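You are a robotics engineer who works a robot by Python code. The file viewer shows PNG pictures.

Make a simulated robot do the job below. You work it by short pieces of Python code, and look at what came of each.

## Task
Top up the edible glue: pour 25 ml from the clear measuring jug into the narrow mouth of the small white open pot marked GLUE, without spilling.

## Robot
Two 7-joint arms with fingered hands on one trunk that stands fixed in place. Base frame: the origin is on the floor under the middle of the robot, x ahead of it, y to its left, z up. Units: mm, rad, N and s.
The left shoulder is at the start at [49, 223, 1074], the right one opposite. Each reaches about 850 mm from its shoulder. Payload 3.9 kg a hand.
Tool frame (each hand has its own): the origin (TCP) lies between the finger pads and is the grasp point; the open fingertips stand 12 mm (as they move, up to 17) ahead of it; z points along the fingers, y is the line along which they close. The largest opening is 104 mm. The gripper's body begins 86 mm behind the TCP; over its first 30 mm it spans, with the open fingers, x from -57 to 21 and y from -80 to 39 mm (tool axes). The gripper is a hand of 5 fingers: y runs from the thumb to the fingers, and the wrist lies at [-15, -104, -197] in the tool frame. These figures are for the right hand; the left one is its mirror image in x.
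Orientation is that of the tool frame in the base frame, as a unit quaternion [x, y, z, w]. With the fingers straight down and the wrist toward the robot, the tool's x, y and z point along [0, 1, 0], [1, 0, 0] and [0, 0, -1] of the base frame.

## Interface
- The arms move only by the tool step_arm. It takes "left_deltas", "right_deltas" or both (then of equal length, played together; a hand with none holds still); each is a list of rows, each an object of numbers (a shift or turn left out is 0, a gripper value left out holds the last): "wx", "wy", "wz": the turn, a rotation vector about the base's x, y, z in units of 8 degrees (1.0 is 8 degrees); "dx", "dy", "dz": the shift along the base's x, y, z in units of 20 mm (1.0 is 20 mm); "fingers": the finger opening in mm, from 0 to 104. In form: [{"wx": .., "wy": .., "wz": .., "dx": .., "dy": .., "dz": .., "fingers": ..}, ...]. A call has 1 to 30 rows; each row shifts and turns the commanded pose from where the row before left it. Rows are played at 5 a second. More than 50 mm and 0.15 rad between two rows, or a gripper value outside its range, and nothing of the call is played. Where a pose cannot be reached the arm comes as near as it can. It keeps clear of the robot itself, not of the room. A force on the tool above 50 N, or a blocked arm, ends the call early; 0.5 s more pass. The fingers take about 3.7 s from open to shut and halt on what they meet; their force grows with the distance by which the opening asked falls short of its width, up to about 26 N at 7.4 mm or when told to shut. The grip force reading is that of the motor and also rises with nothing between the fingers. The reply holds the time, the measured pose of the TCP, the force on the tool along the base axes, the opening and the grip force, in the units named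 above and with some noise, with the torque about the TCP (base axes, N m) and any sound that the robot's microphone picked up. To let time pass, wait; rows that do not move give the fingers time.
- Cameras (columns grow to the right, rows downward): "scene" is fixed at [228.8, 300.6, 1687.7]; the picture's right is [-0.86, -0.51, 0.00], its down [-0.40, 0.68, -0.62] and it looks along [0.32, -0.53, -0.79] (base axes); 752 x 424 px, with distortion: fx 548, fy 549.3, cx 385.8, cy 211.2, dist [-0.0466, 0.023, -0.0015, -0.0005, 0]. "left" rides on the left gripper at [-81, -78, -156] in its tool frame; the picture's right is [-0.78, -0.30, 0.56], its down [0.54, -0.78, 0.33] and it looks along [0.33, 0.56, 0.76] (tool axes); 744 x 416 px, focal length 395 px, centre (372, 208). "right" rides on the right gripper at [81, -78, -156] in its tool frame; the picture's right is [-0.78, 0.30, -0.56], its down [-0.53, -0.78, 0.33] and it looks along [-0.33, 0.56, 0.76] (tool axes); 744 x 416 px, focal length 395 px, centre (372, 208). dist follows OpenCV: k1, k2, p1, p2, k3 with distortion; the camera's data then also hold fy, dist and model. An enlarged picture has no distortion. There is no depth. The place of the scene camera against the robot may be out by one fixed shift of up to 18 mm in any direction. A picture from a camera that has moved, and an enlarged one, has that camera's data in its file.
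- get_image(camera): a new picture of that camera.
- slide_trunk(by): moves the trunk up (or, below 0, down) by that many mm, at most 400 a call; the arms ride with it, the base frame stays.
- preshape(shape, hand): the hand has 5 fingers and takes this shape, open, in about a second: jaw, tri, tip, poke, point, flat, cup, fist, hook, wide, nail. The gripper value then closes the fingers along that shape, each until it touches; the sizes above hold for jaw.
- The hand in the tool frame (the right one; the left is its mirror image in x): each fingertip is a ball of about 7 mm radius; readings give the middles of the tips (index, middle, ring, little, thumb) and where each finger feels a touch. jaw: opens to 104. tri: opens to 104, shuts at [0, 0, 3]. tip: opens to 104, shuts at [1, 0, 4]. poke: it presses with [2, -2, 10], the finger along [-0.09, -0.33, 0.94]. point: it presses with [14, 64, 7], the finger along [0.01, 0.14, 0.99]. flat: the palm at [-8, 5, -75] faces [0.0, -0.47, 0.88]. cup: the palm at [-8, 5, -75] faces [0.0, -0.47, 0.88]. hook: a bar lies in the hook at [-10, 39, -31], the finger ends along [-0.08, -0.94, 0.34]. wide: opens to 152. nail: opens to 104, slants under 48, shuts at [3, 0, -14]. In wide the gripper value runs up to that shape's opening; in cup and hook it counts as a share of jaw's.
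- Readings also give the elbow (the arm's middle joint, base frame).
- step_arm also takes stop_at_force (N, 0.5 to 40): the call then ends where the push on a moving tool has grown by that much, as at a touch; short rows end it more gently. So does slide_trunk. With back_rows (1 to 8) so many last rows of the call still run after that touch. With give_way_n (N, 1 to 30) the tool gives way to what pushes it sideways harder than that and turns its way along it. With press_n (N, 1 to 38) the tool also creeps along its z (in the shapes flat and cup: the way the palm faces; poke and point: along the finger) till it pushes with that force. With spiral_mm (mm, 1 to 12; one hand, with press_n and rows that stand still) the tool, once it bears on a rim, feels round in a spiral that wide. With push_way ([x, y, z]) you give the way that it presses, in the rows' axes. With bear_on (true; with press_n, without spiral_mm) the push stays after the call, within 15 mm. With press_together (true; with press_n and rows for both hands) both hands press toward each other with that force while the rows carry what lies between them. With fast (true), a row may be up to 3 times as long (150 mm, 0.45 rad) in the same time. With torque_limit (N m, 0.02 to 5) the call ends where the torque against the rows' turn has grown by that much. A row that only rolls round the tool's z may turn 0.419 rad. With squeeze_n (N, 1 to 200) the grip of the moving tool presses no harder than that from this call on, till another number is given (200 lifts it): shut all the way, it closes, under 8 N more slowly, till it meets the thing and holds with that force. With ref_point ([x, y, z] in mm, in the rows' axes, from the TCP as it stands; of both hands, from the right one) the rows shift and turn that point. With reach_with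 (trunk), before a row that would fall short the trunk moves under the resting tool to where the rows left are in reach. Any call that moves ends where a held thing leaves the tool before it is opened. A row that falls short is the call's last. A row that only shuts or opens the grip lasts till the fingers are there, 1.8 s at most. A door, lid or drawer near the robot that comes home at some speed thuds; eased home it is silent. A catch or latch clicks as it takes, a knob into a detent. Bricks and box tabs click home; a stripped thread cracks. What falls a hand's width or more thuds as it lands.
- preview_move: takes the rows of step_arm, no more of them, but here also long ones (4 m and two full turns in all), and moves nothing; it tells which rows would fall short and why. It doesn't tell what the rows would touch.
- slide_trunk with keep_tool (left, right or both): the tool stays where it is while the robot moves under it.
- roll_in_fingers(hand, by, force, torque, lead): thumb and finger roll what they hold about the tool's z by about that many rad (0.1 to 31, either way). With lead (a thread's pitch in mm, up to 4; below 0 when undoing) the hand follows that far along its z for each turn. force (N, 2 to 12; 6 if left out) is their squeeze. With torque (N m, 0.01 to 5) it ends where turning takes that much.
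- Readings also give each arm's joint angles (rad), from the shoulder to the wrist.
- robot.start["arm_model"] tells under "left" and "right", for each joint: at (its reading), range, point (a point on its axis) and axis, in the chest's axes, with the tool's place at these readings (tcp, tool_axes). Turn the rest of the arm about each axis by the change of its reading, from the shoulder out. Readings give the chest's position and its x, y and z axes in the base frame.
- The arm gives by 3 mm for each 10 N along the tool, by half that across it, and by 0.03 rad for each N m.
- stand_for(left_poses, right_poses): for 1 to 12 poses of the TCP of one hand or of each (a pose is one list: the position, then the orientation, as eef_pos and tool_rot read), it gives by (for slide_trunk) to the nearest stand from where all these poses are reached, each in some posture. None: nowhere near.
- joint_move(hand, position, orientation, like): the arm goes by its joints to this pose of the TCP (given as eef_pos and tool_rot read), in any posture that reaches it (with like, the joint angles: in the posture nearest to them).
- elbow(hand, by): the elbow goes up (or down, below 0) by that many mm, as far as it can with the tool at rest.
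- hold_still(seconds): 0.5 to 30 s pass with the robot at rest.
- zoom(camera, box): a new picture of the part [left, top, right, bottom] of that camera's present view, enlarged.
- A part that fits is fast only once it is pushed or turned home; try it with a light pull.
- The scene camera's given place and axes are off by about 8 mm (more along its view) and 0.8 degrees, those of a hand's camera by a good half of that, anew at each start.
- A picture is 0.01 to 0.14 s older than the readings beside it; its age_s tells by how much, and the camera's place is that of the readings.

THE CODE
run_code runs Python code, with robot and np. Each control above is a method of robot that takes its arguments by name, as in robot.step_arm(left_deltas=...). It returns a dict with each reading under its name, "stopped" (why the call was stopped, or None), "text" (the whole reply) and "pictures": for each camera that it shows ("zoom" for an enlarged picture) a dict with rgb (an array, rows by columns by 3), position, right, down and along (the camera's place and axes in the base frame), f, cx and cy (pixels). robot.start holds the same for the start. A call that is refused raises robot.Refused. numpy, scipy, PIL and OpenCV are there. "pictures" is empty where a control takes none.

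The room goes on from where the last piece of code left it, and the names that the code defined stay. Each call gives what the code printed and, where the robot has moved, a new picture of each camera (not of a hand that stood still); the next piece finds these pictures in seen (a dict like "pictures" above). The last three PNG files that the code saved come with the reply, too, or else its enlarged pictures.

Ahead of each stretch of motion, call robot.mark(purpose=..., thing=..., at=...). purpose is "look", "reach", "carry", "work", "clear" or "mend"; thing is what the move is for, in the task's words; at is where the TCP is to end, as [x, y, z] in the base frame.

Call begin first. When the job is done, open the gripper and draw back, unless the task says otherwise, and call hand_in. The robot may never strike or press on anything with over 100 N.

Request:
begin()

```text
The code runs in /workdir/runs/start0.
time_s: 0.0
left_eef_pos: [580.7, 172.9, 1239.8]
left_tool_rot: [0.707, 0.707, -0.001, -0.001]
left_wrist_force: [0.2, 1.1, -0.2]
left_moment: [-0.01, -0.04, -0.01]
left_finger_gap: 103.5
left_grip_force: 0.2
left_shape: jaw
left_fingertips: [[-5.8, 58.0, 2.7], [10.8, 59.0, 4.3], [28.0, 60.6, -0.2], [42.9, 56.7, -19.0], [-0.2, -59.2, 2.1]]
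left_joint angles: [2.073, 0.328, -0.819, 1.079, 0.981, -1.979, 0.522]
left_elbow: [335.3, 315.5, 1200.9]
right_eef_pos: [368.7, -233.9, 1187.1]
right_tool_rot: [0.707, 0.707, 0.0, -0.001]
right_wrist_force: [-0.6, 0.0, 1.0]
right_moment: [-0.01, 0.0, 0.0]
right_finger_gap: 103.4
right_grip_force: 0.0
right_shape: jaw
right_fingertips: [[6.1, 57.3, 2.9], [-11.1, 58.9, 4.2], [-27.7, 59.0, -0.8], [-43.1, 57.1, -18.9], [-0.8, -58.5, 2.2]]
right_joint angles: [2.262, 0.937, -1.038, 1.981, -1.433, 2.011, -2.082]
right_elbow: [222.0, -480.4, 1189.3]
trunk travel left (down, up): [-195.0, 196.0]
chest position: [11.4, -1.1, 1078.3]
chest axes: [[0.9903, 0.0001, -0.1391], [0.0, 1.0, 0.0007], [0.1391, -0.0007, 0.9903]]
at 0 s; pictures: scene, right, left
```

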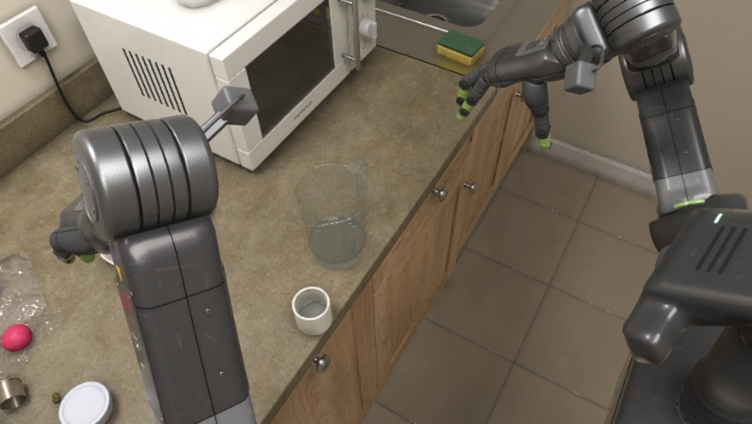

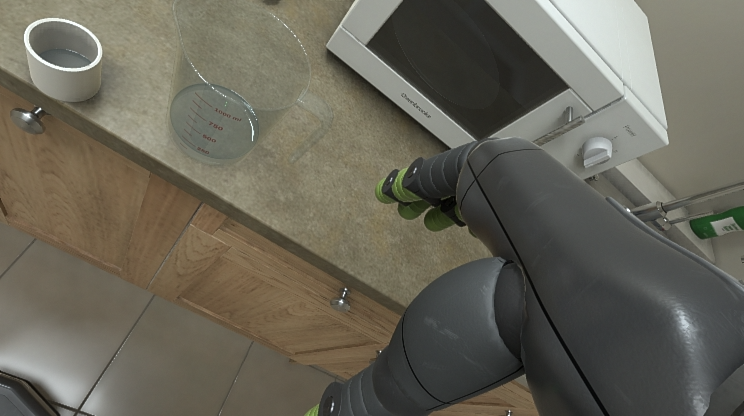

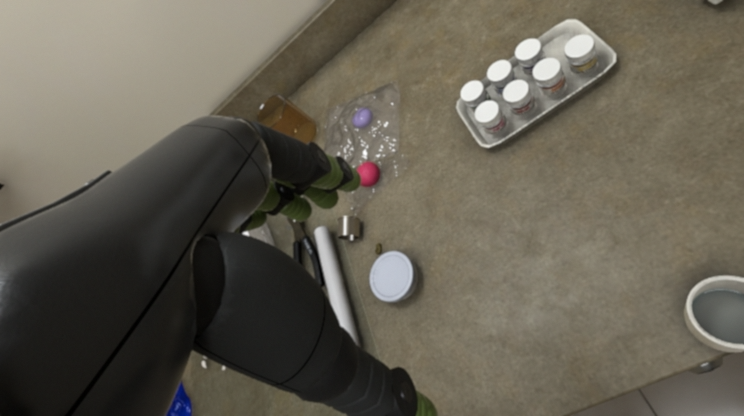

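```python
from PIL import Image
print(robot.start.keys())
for c,p in robot.start['pictures'].items():
    print(c,{k:(v if k!='rgb' else v.shape) for k,v in p.items()})
print(robot.start['arm_model'])
z1=robot.zoom(camera='scene',box=[260,140,420,350])
z2=robot.zoom(camera='right',box=[140,0,350,180])
z3=robot.zoom(camera='right',box=[0,0,140,120])
for z in (z1,z2,z3):
    print({k:(v if k!='rgb' else v.shape) for k,v in z['pictures']['zoom'].items()})
```

```text
dict_keys(['stopped', 'text', 'time_s', 'left_eef_pos', 'left_tool_rot', 'left_wrist_force', 'left_moment', 'left_finger_gap', 'left_grip_force', 'left_shape', 'left_fingertips', 'left_joint angles', 'left_elbow', 'right_eef_pos', 'right_tool_rot', 'right_wrist_force', 'right_moment', 'right_finger_gap', 'right_grip_force', 'right_shape', 'right_fingertips', 'right_joint angles', 'right_elbow', 'trunk travel left (down, up)', 'chest position', 'chest axes', 'pictures', 'arm_model'])
scene {'position': array([ 228.8,  300.6, 1687.7]), 'right': array([-0.8604, -0.5097,  0.    ]), 'down': array([-0.4004,  0.6758, -0.6188]), 'along': array([ 0.3154, -0.5324, -0.7855]), 'f': 548.0, 'cx': 385.8, 'cy': 211.2, 'fy': 549.3, 'dist': array([-0.0466,  0.023 , -0.0015, -0.0005,  0.    ]), 'model': 'radial', 'age_s': 0.09, 'rgb': (424, 752, 3)}
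right {'position': array([ 291.2, -153.2, 1343.9]), 'right': array([ 0.2968, -0.7766,  0.5556]), 'down': array([-0.7775, -0.5344, -0.3316]), 'along': array([ 0.5545, -0.3336, -0.7624]), 'f': 394.7, 'cx': 372.0, 'cy': 208.0, 'age_s': 0.08, 'rgb': (416, 744, 3)}
left {'position': array([ 503.8,   91.9, 1396.4]), 'right': array([-0.296 , -0.7767, -0.5559]), 'down': array([-0.7772,  0.5342, -0.3324]), 'along': array([ 0.5553,  0.3337, -0.7618]), 'f': 394.7, 'cx': 372.0, 'cy': 208.0, 'age_s': 0.087, 'rgb': (416, 744, 3)}
{'left': {'at': [2.07432, 0.32847, -0.81873, 1.07792, 0.98105, -1.97938, 0.52185], 'range': [[-1.15192, 2.96706], [-0.40143, 2.56563], [-2.56563, 2.56563], [0.03491, 2.51327], [-2.86234, 2.86234], [-2.00713, 2.00713], [-3.00197, 3.00197]], 'point': [[38.1, 154.3, 0.3], [38.1, 223.8, 0.3], [119.5, 255.5, 45.3], [307.0, 315.7, 164.5], [350.0, 283.8, 247.6], [408.0, 190.1, 421.2], [446.9, 190.1, 382.3]], 'axis': [[-0.0001, -1.0, 0.0007], [-0.484, 0.0006, 0.8751], [-0.8283, -0.3228, -0.4579], [0.5462, -0.6471, -0.5319], [-0.2821, 0.4558, -0.8442], [-0.3518, -0.8678, -0.351], [-0.707, 0.0006, 0.7072]], 'slides': [False, False, False, False, False, False, False], 'tcp': [538.9, 174.9, 240.4], 'tool_axes': [[-0.0009, 1.0, -0.0016], [0.9903, 0.0011, 0.1391], [0.1391, -0.0015, -0.9903]]}, 'right': {'at': [2.26142, 0.93689, -1.03847, 1.98025, -1.43257, 2.01097, -2.08183], 'range': [[-1.15192, 2.96706], [-0.40143, 2.56563], [-2.56563, 2.56563], [0.03491, 2.51327], [-2.86234, 2.86234], [-2.00713, 2.00713], [-3.00197, 3.00197]], 'point': [[38.1, -152.8, 0.5], [38.0, -222.3, 0.6], [82.8, -301.5, 37.8], [191.6, -476.0, 141.3], [202.8, -410.3, 214.3], [205.1, -248.0, 340.5], [244.1, -248.0, 301.6]], 'axis': [[-0.0001, -1.0, 0.0007], [0.6383, -0.0006, -0.7698], [0.4558, -0.8055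, 0.3786], [-0.8648, -0.3002, 0.4024], [0.0116, 0.7893, 0.6138], [-0.6163, 0.4891, -0.6172], [0.7074, -0.0006, -0.7068]], 'slides': [False, False, False, False, False, False, False], 'tcp': [336.1, -233.1, 159.8], 'tool_axes': [[0.0004, 1.0, -0.0005], [0.9902, -0.0003, 0.1396], [0.1396, -0.0005, -0.9902]]}}
{'position': array([ 228.8,  300.6, 1687.7]), 'right': array([-0.8604, -0.5097,  0.    ]), 'down': array([-0.4004,  0.6758, -0.6188]), 'along': array([ 0.3154, -0.5324, -0.7855]), 'f': 1094.5, 'cx': 467.8, 'cy': 142.1, 'age_s': 0.09, 'rgb': (421, 752, 3)}
{'position': array([ 291.2, -153.2, 1343.9]), 'right': array([ 0.2968, -0.7766,  0.5556]), 'down': array([-0.7775, -0.5344, -0.3316]), 'along': array([ 0.5545, -0.3336, -0.7624]), 'f': 912.2, 'cx': 665.5, 'cy': 480.7, 'age_s': 0.08, 'rgb': (416, 744, 3)}
{'position': array([ 291.2, -153.2, 1343.9]), 'right': array([ 0.2968, -0.7766,  0.5556]), 'down': array([-0.7775, -0.5344, -0.3316]), 'along': array([ 0.5545, -0.3336, -0.7624]), 'f': 1368.2, 'cx': 1289.6, 'cy': 721.1, 'age_s': 0.08, 'rgb': (416, 744, 3)}
at 0 s; pictures: 002_zoom.png, 003_zoom.png, 004_zoom.png
```

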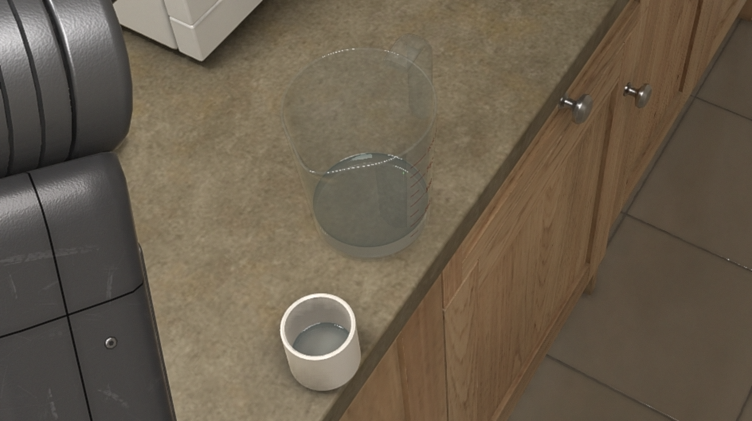

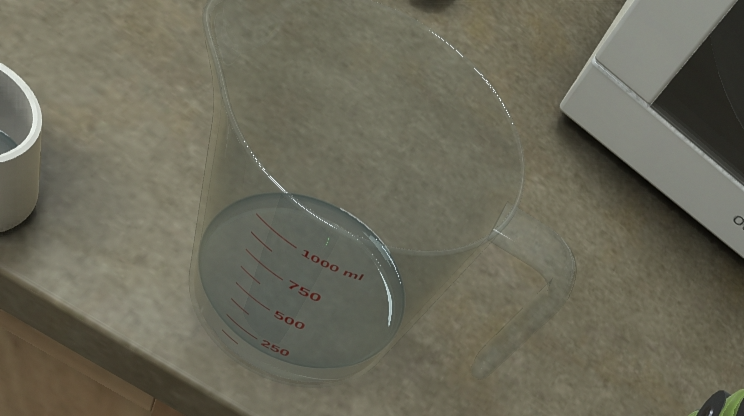

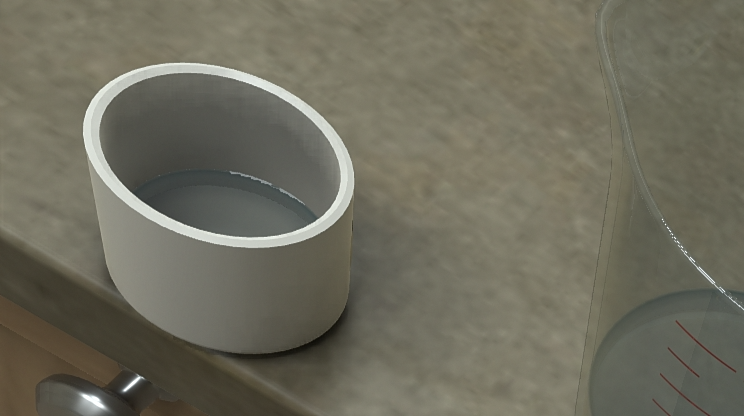

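```python
zl1=robot.zoom(camera='left',box=[640,250,744,380])
zl2=robot.zoom(camera='left',box=[330,200,470,320])
zl3=robot.zoom(camera='left',box=[440,0,640,160])
```

```text
at 0 s; pictures: 005_zoom.png, 006_zoom.png, 007_zoom.png
```

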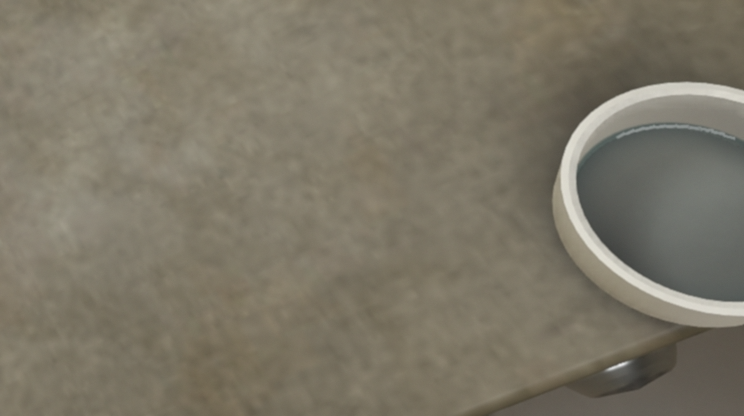

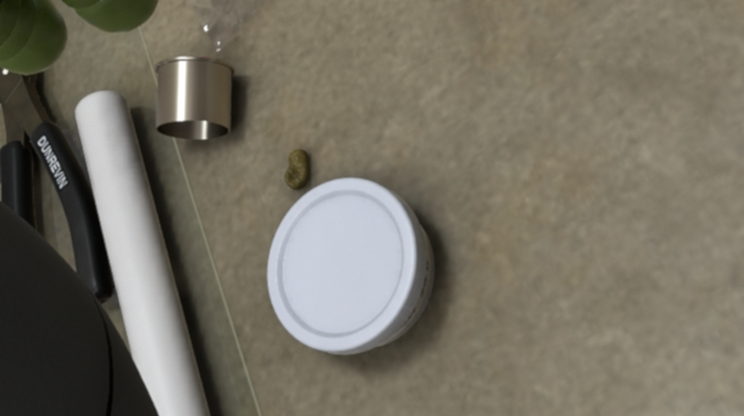

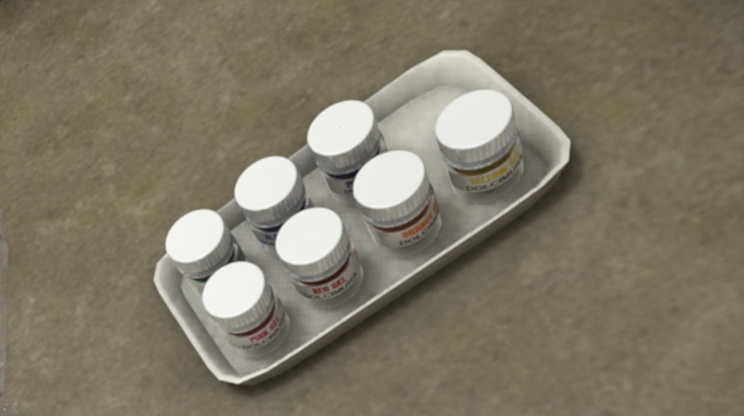

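```python
import cv2
from scipy.spatial.transform import Rotation as R
from scipy.optimize import least_squares
def ray(p,u,v):
    d=p['along']+p['right']*(u-p['cx'])/p['f']+p['down']*(v-p['cy'])/p.get('fy',p['f'])
    return d/np.linalg.norm(d)
def proj(p,X):
    X=np.atleast_2d(X)-p['position']
    z=X@p['along'];x=X@p['right']/z;y=X@p['down']/z
    if 'dist' in p:
        k1,k2,p1,p2,k3=p['dist'];r2=x*x+y*y
        s=1+k1*r2+k2*r2**2+k3*r2**3
        x,y=x*s+2*p1*x*y+p2*(r2+2*x*x),y*s+p1*(r2+2*y*y)+2*p2*x*y
    return np.c_[p['cx']+p['f']*x,p['cy']+p.get('fy',p['f'])*y]
def onz(p,u,v,z):
    d=ray(p,u,v);return p['position']+d*(z-p['position'][2])/d[2]
def tri(obs):
    A=np.zeros((3,3));b=np.zeros(3)
    for p,u,v in obs:
        d=ray(p,u,v);M=np.eye(3)-np.outer(d,d);A+=M;b+=M@p['position']
    X=np.linalg.solve(A,b)
    return X,[np.linalg.norm(np.cross(X-p['position'],ray(p,u,v))) for p,u,v in obs]
def Z(cam,box): return robot.zoom(camera=cam,box=box)['pictures']['zoom']
sp=Z('scene',[275,275,350,345])
sj=Z('scene',[285,150,385,275])
rj=Z('right',[150,0,340,170])
def save(p,name,s=2,gain=None):
    im=p['rgb'] if isinstance(p,dict) else p
    im=cv2.resize(im,None,fx=s,fy=s,interpolation=cv2.INTER_CUBIC)
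    if gain:
        lo,hi=gain
        im=np.clip((im.astype(float)-lo)*255/(hi-lo),0,255).astype(np.uint8)
    Image.fromarray(im).save(name)
save(sp,'a.png');save(sj,'b.png',2,(50,170));save(rj,'c.png',2,(40,160))
```

```text
at 0 s; pictures: a.png, b.png, c.png
```

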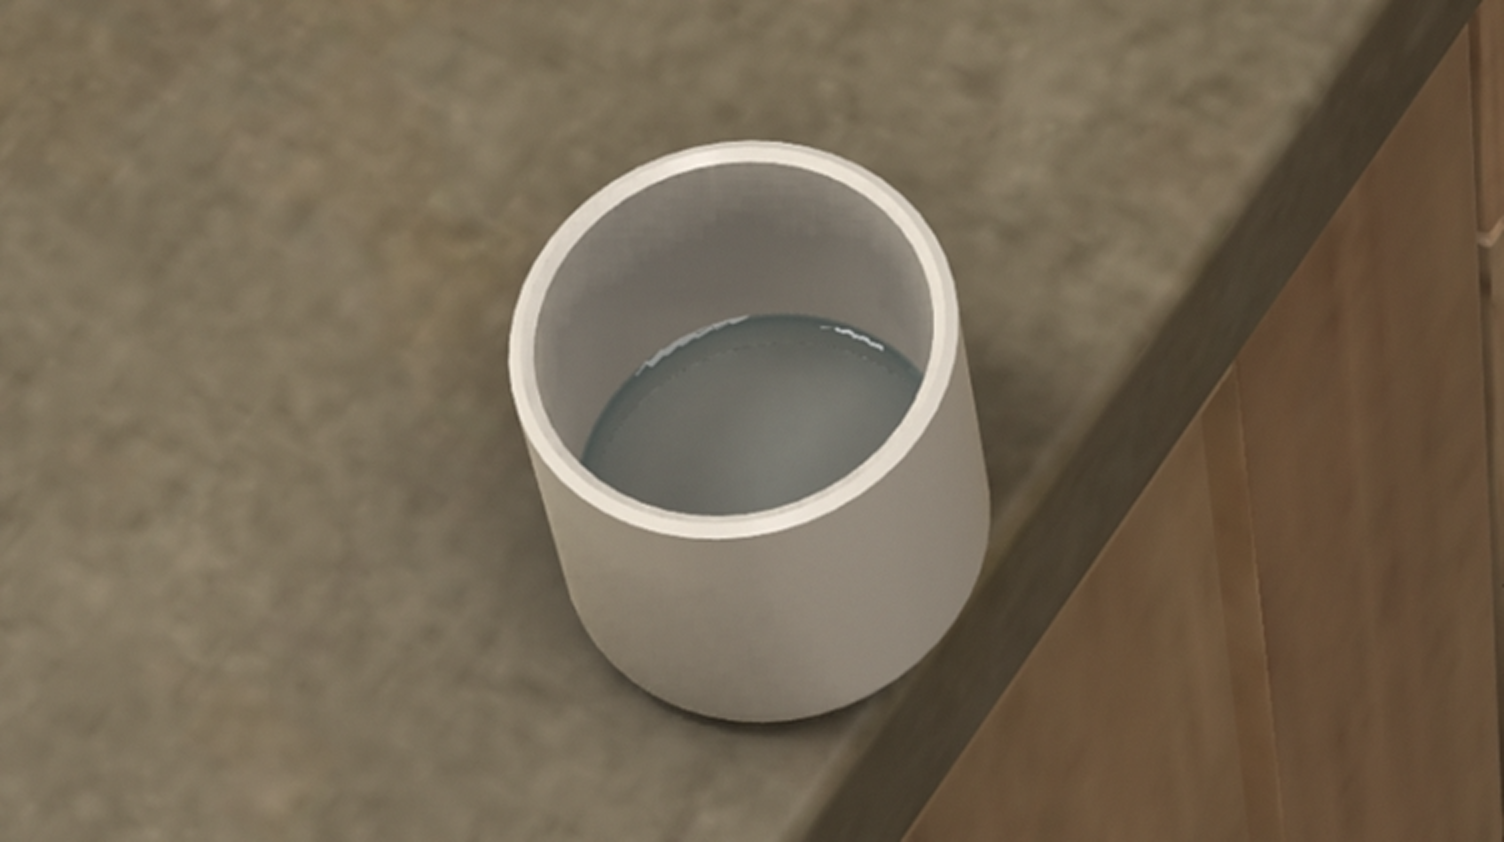

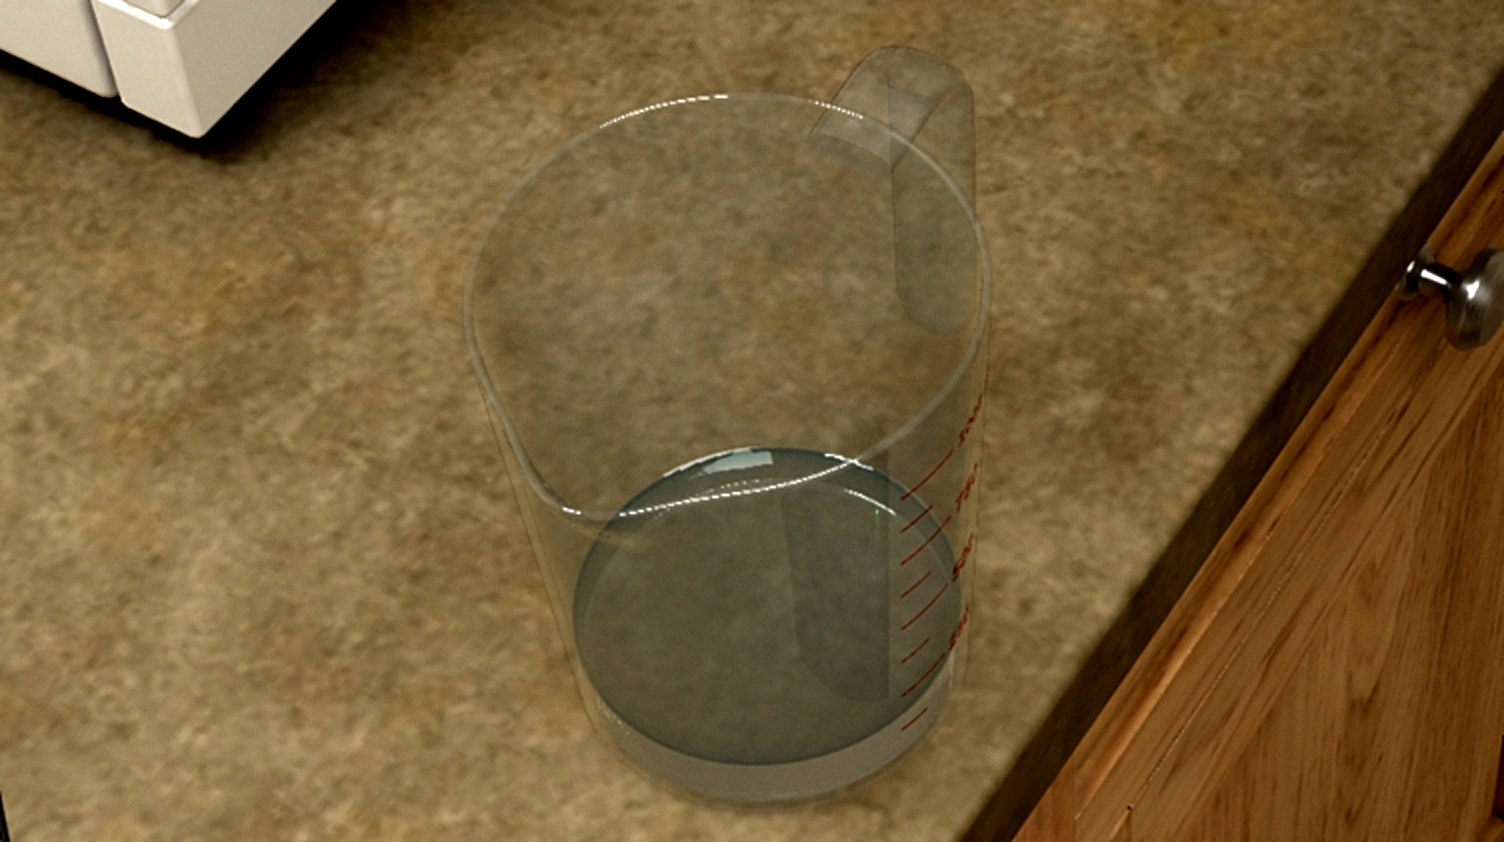

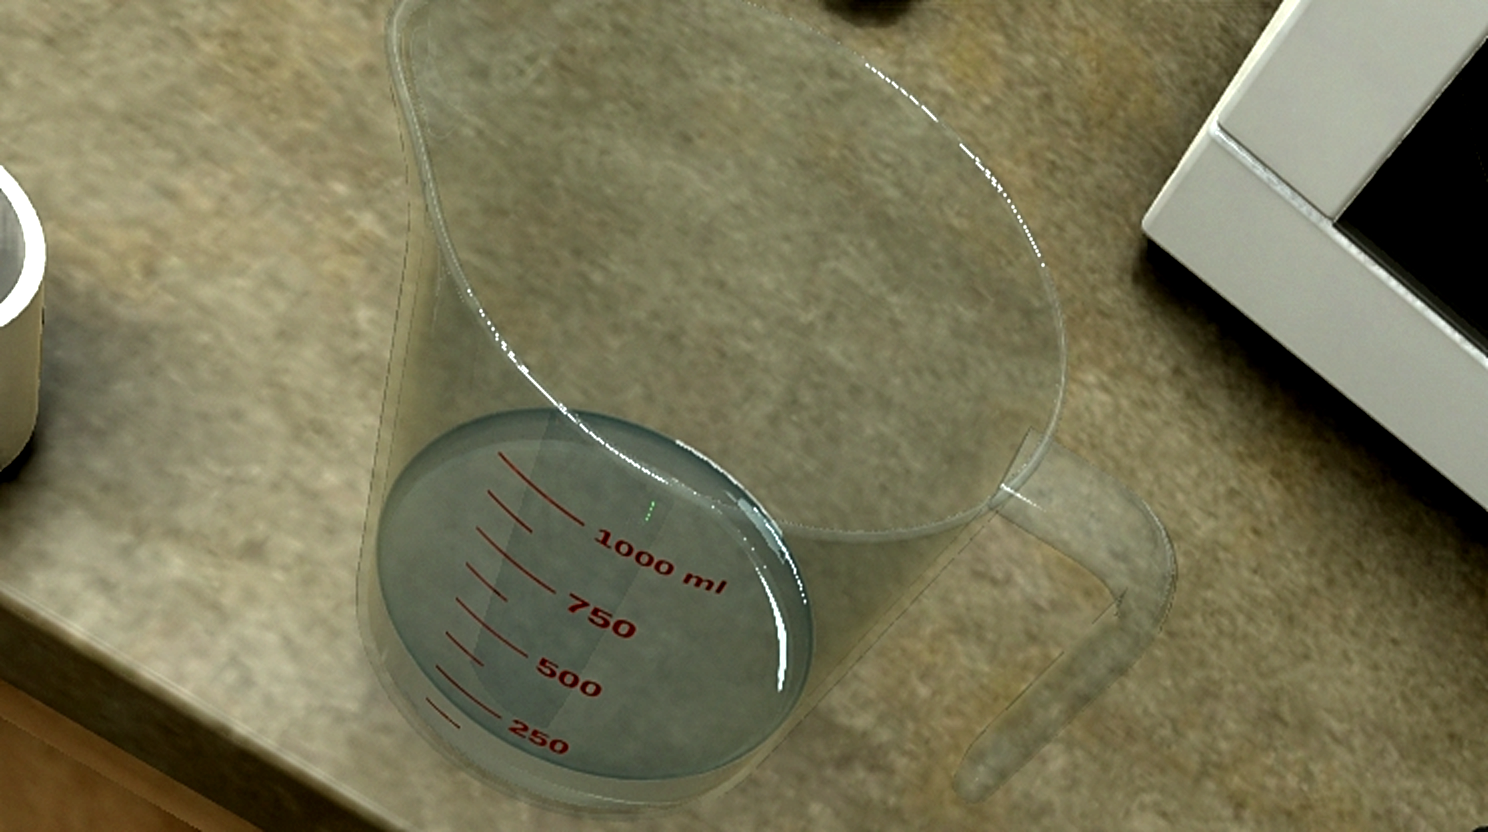

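```python
from scipy.ndimage import map_coordinates, gaussian_filter
rp=z3['pictures']['zoom']; lp=zl1['pictures']['zoom']
def radial_edge(p,c,angs,thr,rmin=20,rmax=250):
    g=gaussian_filter(p['rgb'].astype(float).mean(2),0.6);out=[]
    for a in angs:
        r=np.arange(rmin,rmax,0.25);u=c[0]+r*np.cos(a);v=c[1]+r*np.sin(a)
        ok=(u>1)&(u<g.shape[1]-2)&(v>1)&(v<g.shape[0]-2)
        r,u,v=r[ok],u[ok],v[ok]
        s=map_coordinates(g,[v,u],order=1)
        m=s>thr
        if not m.any(): continue
        idx=np.where(m)[0]
        # last run
        runs=np.split(idx,np.where(np.diff(idx)>1)[0]+1);run=max(runs,key=len)
        i=run[0];ds=np.gradient(s);lo=max(0,i-10);j=lo+np.argmax(ds[lo:i+10])
        out.append((u[j],v[j]))
    return np.array(out)
angs=np.radians(np.arange(0,360,6))
e_s=radial_edge(sp,(367,170),angs,185,60,130)
e_r=radial_edge(rp,(220,155),angs,165,40,160)
e_l=radial_edge(lp,(700,200),angs,150,80,160)
ims=[]
for p,e in((sp,e_s),(rp,e_r),(lp,e_l)):
    im=p['rgb'][:416,:744].copy()
    for u,v in e: cv2.circle(im,(int(round(u)),int(round(v))),1,(255,0,0),-1)
    ims.append(im)
Image.fromarray(np.vstack(ims)).save('a.png')
def circ_res(p,e,c,z,r):
    P=np.array([onz(p,u,v,z) for u,v in e]);return np.linalg.norm(P[:,:2]-c,axis=1)-r
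for name,sets in (('r+l',[(rp,e_r),(lp,e_l)]),('s+r',[(sp,e_s),(rp,e_r)]),('s+l',[(sp,e_s),(lp,e_l)]),('all',[(sp,e_s),(rp,e_r),(lp,e_l)])):
    f=lambda x:np.concatenate([circ_res(p,e,x[:2],x[2],x[3]) for p,e in sets])
    s=least_squares(f,[520,30,950,27],loss='soft_l1',f_scale=0.5);print(name,s.x,np.median(np.abs(s.fun)))
for z in(940,950,960,970):
  for p,e in((sp,e_s),(rp,e_r),(lp,e_l)):
    s=least_squares(lambda x:circ_res(p,e,x[:2],z,x[2]),[520,30,27],loss='soft_l1',f_scale=0.3);print(z,s.x.round(2),np.median(np.abs(s.fun)).round(2))
```

```text
r+l [523.22664135  22.40618701 964.95498478  24.85187935] 0.9401529020692543
s+r [522.25421876  19.08468701 970.23167482  24.70815417] 1.7865991978229108
s+l [529.47056128  14.86544565 958.97436119  25.45702392] 0.7155211646718058
all [525.53405214  17.77789683 967.18881986  24.82925072] 1.3210053436506577
940 [536.84   6.89  25.61] 0.04
940 [537.78  34.88  26.47] 0.04
940 [531.56  12.55  26.94] 0.06
950 [532.72  10.82  25.27] 0.04
950 [531.67  30.22  25.81] 0.04
950 [530.95  14.29  26.35] 0.05
960 [528.6   14.75  24.92] 0.04
960 [525.57  25.57  25.16] 0.04
960 [530.34  16.03  25.76] 0.05
970 [524.48  18.68  24.58] 0.04
970 [519.46  20.91  24.5 ] 0.04
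970 [529.73  17.77  25.17] 0.05
at 0 s; pictures: a.png
```

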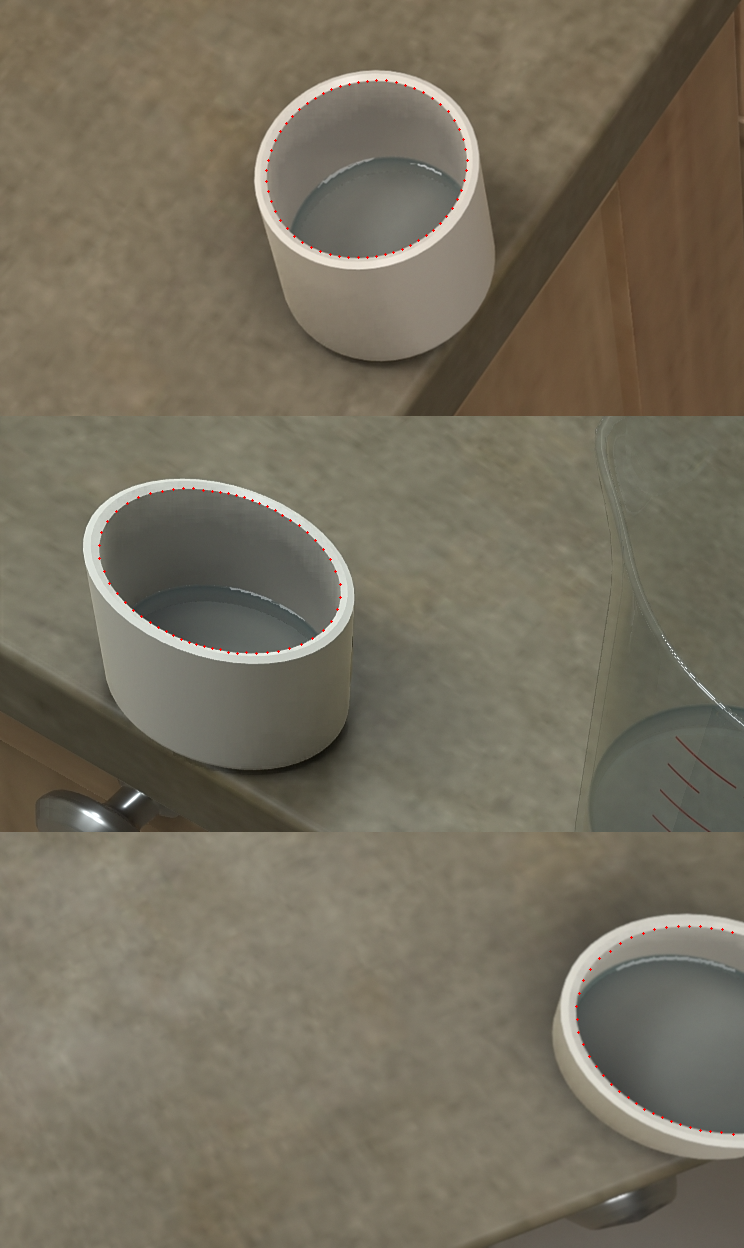

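```python
def fitc(p,pts,z,s=2):
    e=(np.array(pts,float)+0.5)/s-0.5
    P=np.array([onz(p,u,v,z) for u,v in e]);c0=P.mean(0)
    r=least_squares(lambda x:circ_res(p,e,x[:2],z,x[2]),[c0[0],c0[1],40]);return r.x.round(1),np.abs(r.fun).max().round(2)
# pot in scene: level and base
for z in (900,905,910,915,920): print('potbase',z,fitc(sp,[(575,610),(610,660),(680,708),(760,722),(850,705),(930,650),(980,575)],z))
for z in (920,925,930,935): print('potlevel',z,fitc(sp,[(585,452),(605,408),(640,370),(700,331),(775,314),(850,325),(915,365)],z))
rim_s=[(465,300),(490,220),(540,165),(605,125),(720,95),(820,103),(900,138),(960,195),(988,280),(965,365),(910,425),(850,465)]
rim_r=[(470,295),(520,365),(580,425),(660,480),(780,525),(870,536),(960,520),(1030,465),(1063,370),(1043,262),(985,170),(930,115),(868,65)]
w_s=[(573,620),(590,555),(665,475),(760,447),(860,463),(930,520),(960,600),(935,680),(860,742),(760,765),(660,742),(595,685)]
w_r=[(378,540),(400,475),(460,425),(540,407),(680,440),(770,520),(813,630),(790,715),(720,768),(640,779),(540,755),(440,680),(395,615)]
for z in (1040,1050,1060,1070,1080): print('rim',z,fitc(sj,rim_s,z),fitc(rj,rim_r,z))
for z in (925,935,945): print('water',z,fitc(sj,w_s,z),fitc(rj,w_r,z))
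# graduation left ends
gs=[(902,499),(902,532),(902,564),(902,597),(902,629),(902,662),(902,696),(902,731)]
gr=[(499,452),(488,490),(477,528),(467,563),(456,598),(446,632),(436,666),(427,698)]
for a,b in zip(gs,gr): print(tri([(sj,a[0]/2,a[1]/2),(rj,b[0]/2,b[1]/2)]))
```

```text
potbase 900 (array([531.9,  11.3,  28.4]), np.float64(0.17))
potbase 905 (array([530. ,  13.2,  28.2]), np.float64(0.16))
potbase 910 (array([528.1,  15. ,  28. ]), np.float64(0.16))
potbase 915 (array([526.1,  16.9,  27.8]), np.float64(0.16))
potbase 920 (array([524.2,  18.7,  27.6]), np.float64(0.16))
potlevel 920 (array([528.5,  14.4,  24.8]), np.float64(0.14))
potlevel 925 (array([526.5,  16.3,  24.7]), np.float64(0.14))
potlevel 930 (array([524.6,  18.1,  24.5]), np.float64(0.14))
potlevel 935 (array([522.6,  20. ,  24.3]), np.float64(0.14))
rim 1040 (array([ 580.4, -127.1,   59.8]), np.float64(0.45)) (array([ 583.2, -109.8,   61.7]), np.float64(0.63))
rim 1050 (array([ 575. , -120.5,   58.9]), np.float64(0.45)) (array([ 573.6, -111.3,   59.7]), np.float64(0.61))
rim 1060 (array([ 569.6, -113.9,   58. ]), np.float64(0.44)) (array([ 564. , -112.7,   57.7]), np.float64(0.59))
rim 1070 (array([ 564.2, -107.3,   57. ]), np.float64(0.43)) (array([ 554.4, -114.1,   55.6]), np.float64(0.57))
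rim 1080 (array([ 558.7, -100.7,   56.1]), np.float64(0.43)) (array([ 544.8, -115.6,   53.6]), np.float64(0.55))
water 925 (array([ 575.4, -121.6,   48.9]), np.float64(1.06)) (array([ 573.9, -112. ,   49.6]), np.float64(0.95))
water 935 (array([ 570.8, -116.1,   48.3]), np.float64(1.05)) (array([ 567.1, -113. ,   48.5]), np.float64(0.93))
water 945 (array([ 566.3, -110.5,   47.6]), np.float64(1.03)) (array([ 560.4, -114. ,   47.3]), np.float64(0.91))
(array([ 511.62273795,  -96.12437999, 1037.21520374]), [np.float64(2.30832164825741), np.float64(2.3083216482576305)])
(array([ 512.45807275,  -96.4040468 , 1024.229368  ]), [np.float64(2.219769100103722), np.float64(2.2197691001037856)])
(array([ 513.26249564,  -96.81844472, 1010.89312316]), [np.float64(2.327505476824841), np.float64(2.327505476824717)])
(array([514.17148999, -97.10301239, 997.25513886]), [np.float64(2.191305471571842), np.float64(2.191305471571923)])
(array([514.92344992, -97.41360074, 983.39431334]), [np.float64(2.314722018133727), np.float64(2.314722018133727)])
(array([515.82687153, -97.76181733, 968.78995446]), [np.float64(2.311462855984016), np.float64(2.3114628559839185)])
(array([516.78408493, -98.13875575, 953.28281673]), [np.float64(2.319665319162746), np.float64(2.319665319162896)])
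(array([517.90162979, -98.46603356, 937.14187444]), [np.float64(2.118841393256572), np.float64(2.118841393256699)])
at 0 s; pictures: none, as the robot has not moved
```

```python
def oz(p,u,v,z): return onz(p,(u+.5)/2-.5,(v+.5)/2-.5,z)
cs=np.array([569.6,-113.9]);cr=np.array([564,-112.7])
def pol(P,c): d=P[:2]-c;return round(np.hypot(*d),1),round(np.degrees(np.arctan2(d[1],d[0])),1)
for uv in [(480,370),(505,435),(530,480),(550,503),(570,513),(600,517),(650,511),(700,500),(780,486)]: print('spout s',uv,pol(oz(sj,*uv,1060),cs))
for uv in [(440,230),(420,150),(400,80),(393,35),(402,5)]: print('spout r',uv,pol(oz(rj,*uv,1060),cr))
for z in (1045,1050,1055):
  print(z,[pol(oz(sj,*uv,z),cs) for uv in [(812,133),(890,170),(865,60),(945,95)]],[pol(oz(rj,*uv,z),cr) for uv in [(1030,428),(1002,485),(1140,495),(1110,555)]])
print('handle bottom',tri([(sj,940/2,330/2),(rj,968/2,790/2)]))
S0=robot.start['pictures']
# counter edge, microwave corner
print([oz(sp,*uv,912).round() for uv in [(805,840),(1380,10)]],[oz(rj,*uv,912).round() for uv in [(0,595),(400,830)]])
print(tri([(sj,197/2,137/2),(rj,1143/2,230/2)]))
h=Z('scene',[440,0,660,160]);save(h,'a.png')
rh=Z('right',[270,70,350,170]);save(rh,'b.png',2,(50,150))
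```

```text
spout s (480, 370) (np.float64(57.8), np.float64(55.3))
spout s (505, 435) (np.float64(61.9), np.float64(73.6))
spout s (530, 480) (np.float64(66.7), np.float64(85.1))
spout s (550, 503) (np.float64(69.3), np.float64(91.3))
spout s (570, 513) (np.float64(69.6), np.float64(95.6))
spout s (600, 517) (np.float64(68.2), np.float64(100.9))
spout s (650, 511) (np.float64(63.8), np.float64(109.3))
spout s (700, 500) (np.float64(59.7), np.float64(118.6))
spout s (780, 486) (np.float64(57.8), np.float64(135.4))
spout r (440, 230) (np.float64(58.0), np.float64(134.9))
spout r (420, 150) (np.float64(59.4), np.float64(119.8))
spout r (400, 80) (np.float64(64.1), np.float64(107.9))
spout r (393, 35) (np.float64(67.8), np.float64(100.6))
spout r (402, 5) (np.float64(69.4), np.float64(94.8))
1045 [(np.float64(61.6), np.float64(-73.6)), (np.float64(58.8), np.float64(-94.6)), (np.float64(87.6), np.float64(-77.1)), (np.float64(85.5), np.float64(-92.1))] [(np.float64(57.7), np.float64(-70.4)), (np.float64(55.8), np.float64(-87.8)), (np.float64(83.5), np.float64(-73.8)), (np.float64(81.1), np.float64(-86.8))]
1050 [(np.float64(57.3), np.float64(-75.2)), (np.float64(55.4), np.float64(-97.6)), (np.float64(83.2), np.float64(-78.4)), (np.float64(81.8), np.float64(-94.0))] [(np.float64(56.0), np.float64(-75.1)), (np.float64(55.6), np.float64(-92.6)), (np.float64(81.6), np.float64(-77.1)), (np.float64(80.3), np.float64(-90.1))]
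1055 [(np.float64(53.1), np.float64(-77.1)), (np.float64(52.2), np.float64(-101.0)), (np.float64(78.8), np.float64(-79.8)), (np.float64(78.1), np.float64(-96.1))] [(np.float64(54.7), np.float64(-79.9)), (np.float64(55.7), np.float64(-97.3)), (np.float64(80.0), np.float64(-80.4)), (np.float64(79.8), np.float64(-93.5))]
handle bottom (array([ 575.72550446, -207.37205894,  940.05100584]), [np.float64(2.0675550577571826), np.float64(2.067555057757003)])
[array([499.,  50., 912.]), array([501., -91., 912.])] [array([497., -20., 912.]), array([ 498., -107.,  912.])]
(array([ 797.25141307, -169.53272327,  927.80186167]), [np.float64(1.3212939280500182), np.float64(1.3212939280499603)])
at 0 s; pictures: a.png, b.png
```

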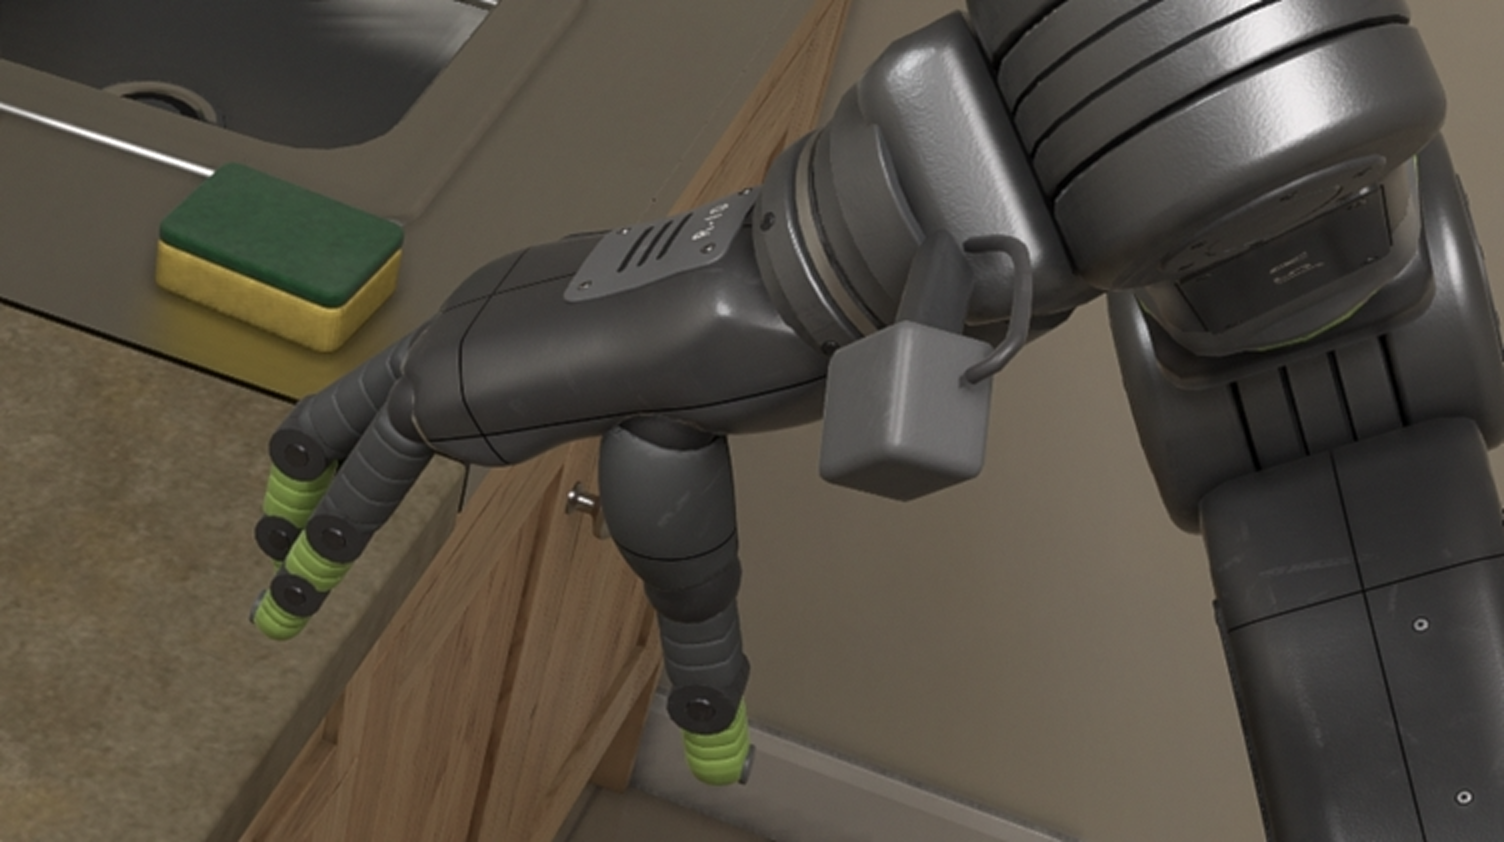

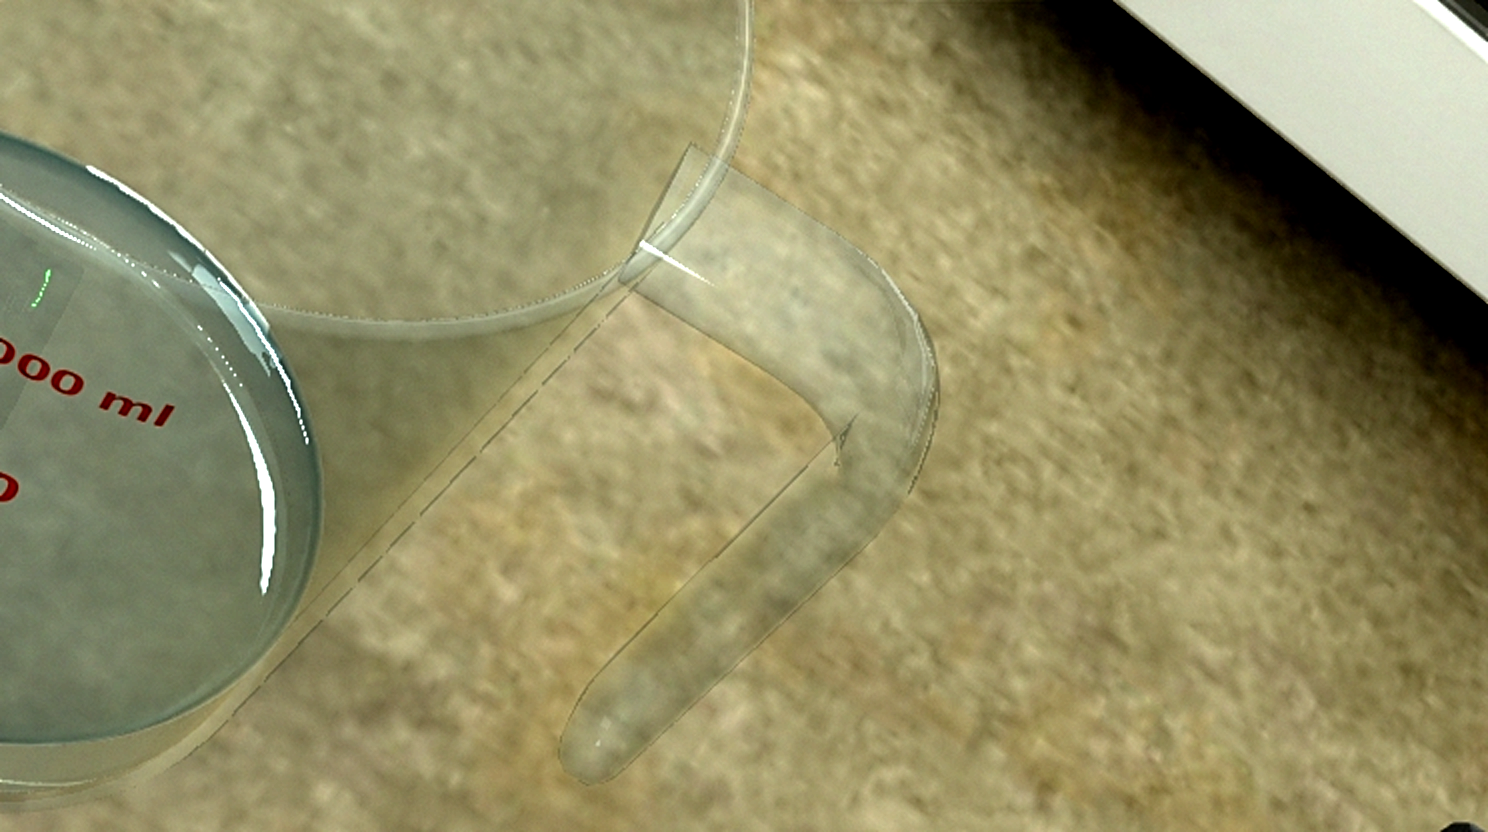

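```python
st=robot.start
Rr=R.from_quat(st['right_tool_rot']);Pr=np.array(st['right_eef_pos'])
im=cv2.resize(h['rgb'],None,fx=2,fy=2,interpolation=cv2.INTER_CUBIC)
tips=Pr+Rr.apply(np.array(st['right_fingertips']))
for u,v in proj(h,tips): cv2.circle(im,(int(u*2),int(v*2)),5,(255,0,0),-1)
print(proj(h,tips)*2)
a=np.linspace(0,2*np.pi,100)
for x,col in((0,(0,255,255)),(15,(255,255,0))):
  for u,v in proj(h,Pr+Rr.apply(np.c_[a*0+x,53*np.cos(a),53*np.sin(a)-5])): cv2.circle(im,(int(u*2),int(v*2)),2,col,-1)
Image.fromarray(im).save('a.png')

AM=st['arm_model']
def fk(side,q,chest=None):
    m=AM[side];Rm=np.eye(3);t=np.zeros(3);pts=[]
    for i in range(7):
        p=np.array(m['point'][i]);ax=np.array(m['axis'][i]);ax/=np.linalg.norm(ax)
        pts.append(Rm@p+t)
        Ri=R.from_rotvec(ax*(q[i]-m['at'][i])).as_matrix()
        t=t+Rm@(p-Ri@p);Rm=Rm@Ri
    cp,ca=chest if chest else (np.array(st['chest position']),np.array(st['chest axes']))
    C=ca.T
    return cp+C@(Rm@np.array(m['tcp'])+t),C@Rm@np.array(m['tool_axes']).T,[cp+C@p for p in pts]
def ik(side,P,Rt,q0,w=0.3):
    rg=np.array(AM[side]['range']);q0=np.clip(q0,rg[:,0]+1e-3,rg[:,1]-1e-3)
    def f(q):
        p,M,_=fk(side,q);return np.r_[p-P,300*R.from_matrix(M@Rt.as_matrix().T).as_rotvec(),w*(q-q0)]
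    s=least_squares(f,q0,bounds=(rg[:,0],rg[:,1]));return s.x,np.linalg.norm(s.fun[:6])
print(fk('right',st['right_joint angles'])[:2])
Rg=R.from_matrix(np.array([[0,0,1],[0,-1,0],[1,0,0]]).T)
Pg=np.array([569,-112,990.])
rng=np.random.default_rng(0);rg=np.array(AM['right']['range'])
for k in range(25):
    q,e=ik('right',Pg,Rg,rng.uniform(rg[:,0],rg[:,1]) if k else np.array(st['right_joint angles']))
    if e<1: print(k,q.round(2),fk('right',q)[2][3].round())
```

```text
[[273.04858709 627.60205375]
 [295.5601063  591.11744975]
 [324.37445878 540.56361957]
 [364.13169757 456.46235785]
 [706.11185058 770.50750363]]
(array([ 366.32908359, -234.28737986, 1189.85466495]), array([[ 2.64933833e-05,  1.00001156e+00,  2.01789445e-03],
       [ 1.00000041e+00,  2.08111961e-06, -2.63189544e-04],
       [-3.21209315e-04,  2.01774473e-03, -1.00001185e+00]]))
0 [ 2.12  0.03 -2.34  1.9  -2.37  2.01  0.93] [ 356. -220. 1191.]
1 [ 1.03  0.25 -1.16  1.9   2.37  2.01 -0.4 ] [ 305. -287.  878.]
4 [ 0.4  -0.4  -0.42  1.9  -1.46 -1.12  2.32] [145. -88. 790.]
5 [ 2.12  0.03 -2.34  1.9  -2.37  2.01  0.93] [ 356. -220. 1191.]
10 [ 0.4  -0.4  -0.42  1.9   1.68  1.12 -0.82] [145. -88. 790.]
11 [ 0.77  0.09 -0.86  1.9  -1.05 -1.74  2.52] [ 252. -236.  816.]
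12 [ 1.03  0.25 -1.16  1.9  -0.77 -2.01  2.74] [ 305. -287.  878.]
13 [ 0.4  -0.4  -0.42  1.9  -1.46 -1.12  2.32] [145. -88. 790.]
15 [ 0.94  0.2  -1.05  1.9   2.27  1.93 -0.49] [ 288. -273.  854.]
18 [ 2.12  0.03 -2.34  1.9   0.77 -2.01 -2.21] [ 356. -220. 1191.]
19 [ 1.03  0.25 -1.16  1.9  -0.77 -2.01  2.74] [ 305. -287.  878.]
20 [ 0.62 -0.06 -0.7   1.9   1.94  1.54 -0.71] [ 214. -190.  792.]
22 [ 0.59 -0.1  -0.66  1.9  -1.24 -1.49  2.41] [ 205. -178.  788.]
24 [ 0.4  -0.4  -0.42  1.9  -1.46 -1.12  2.32] [145. -88. 790.]
at 0 s; pictures: a.png
```

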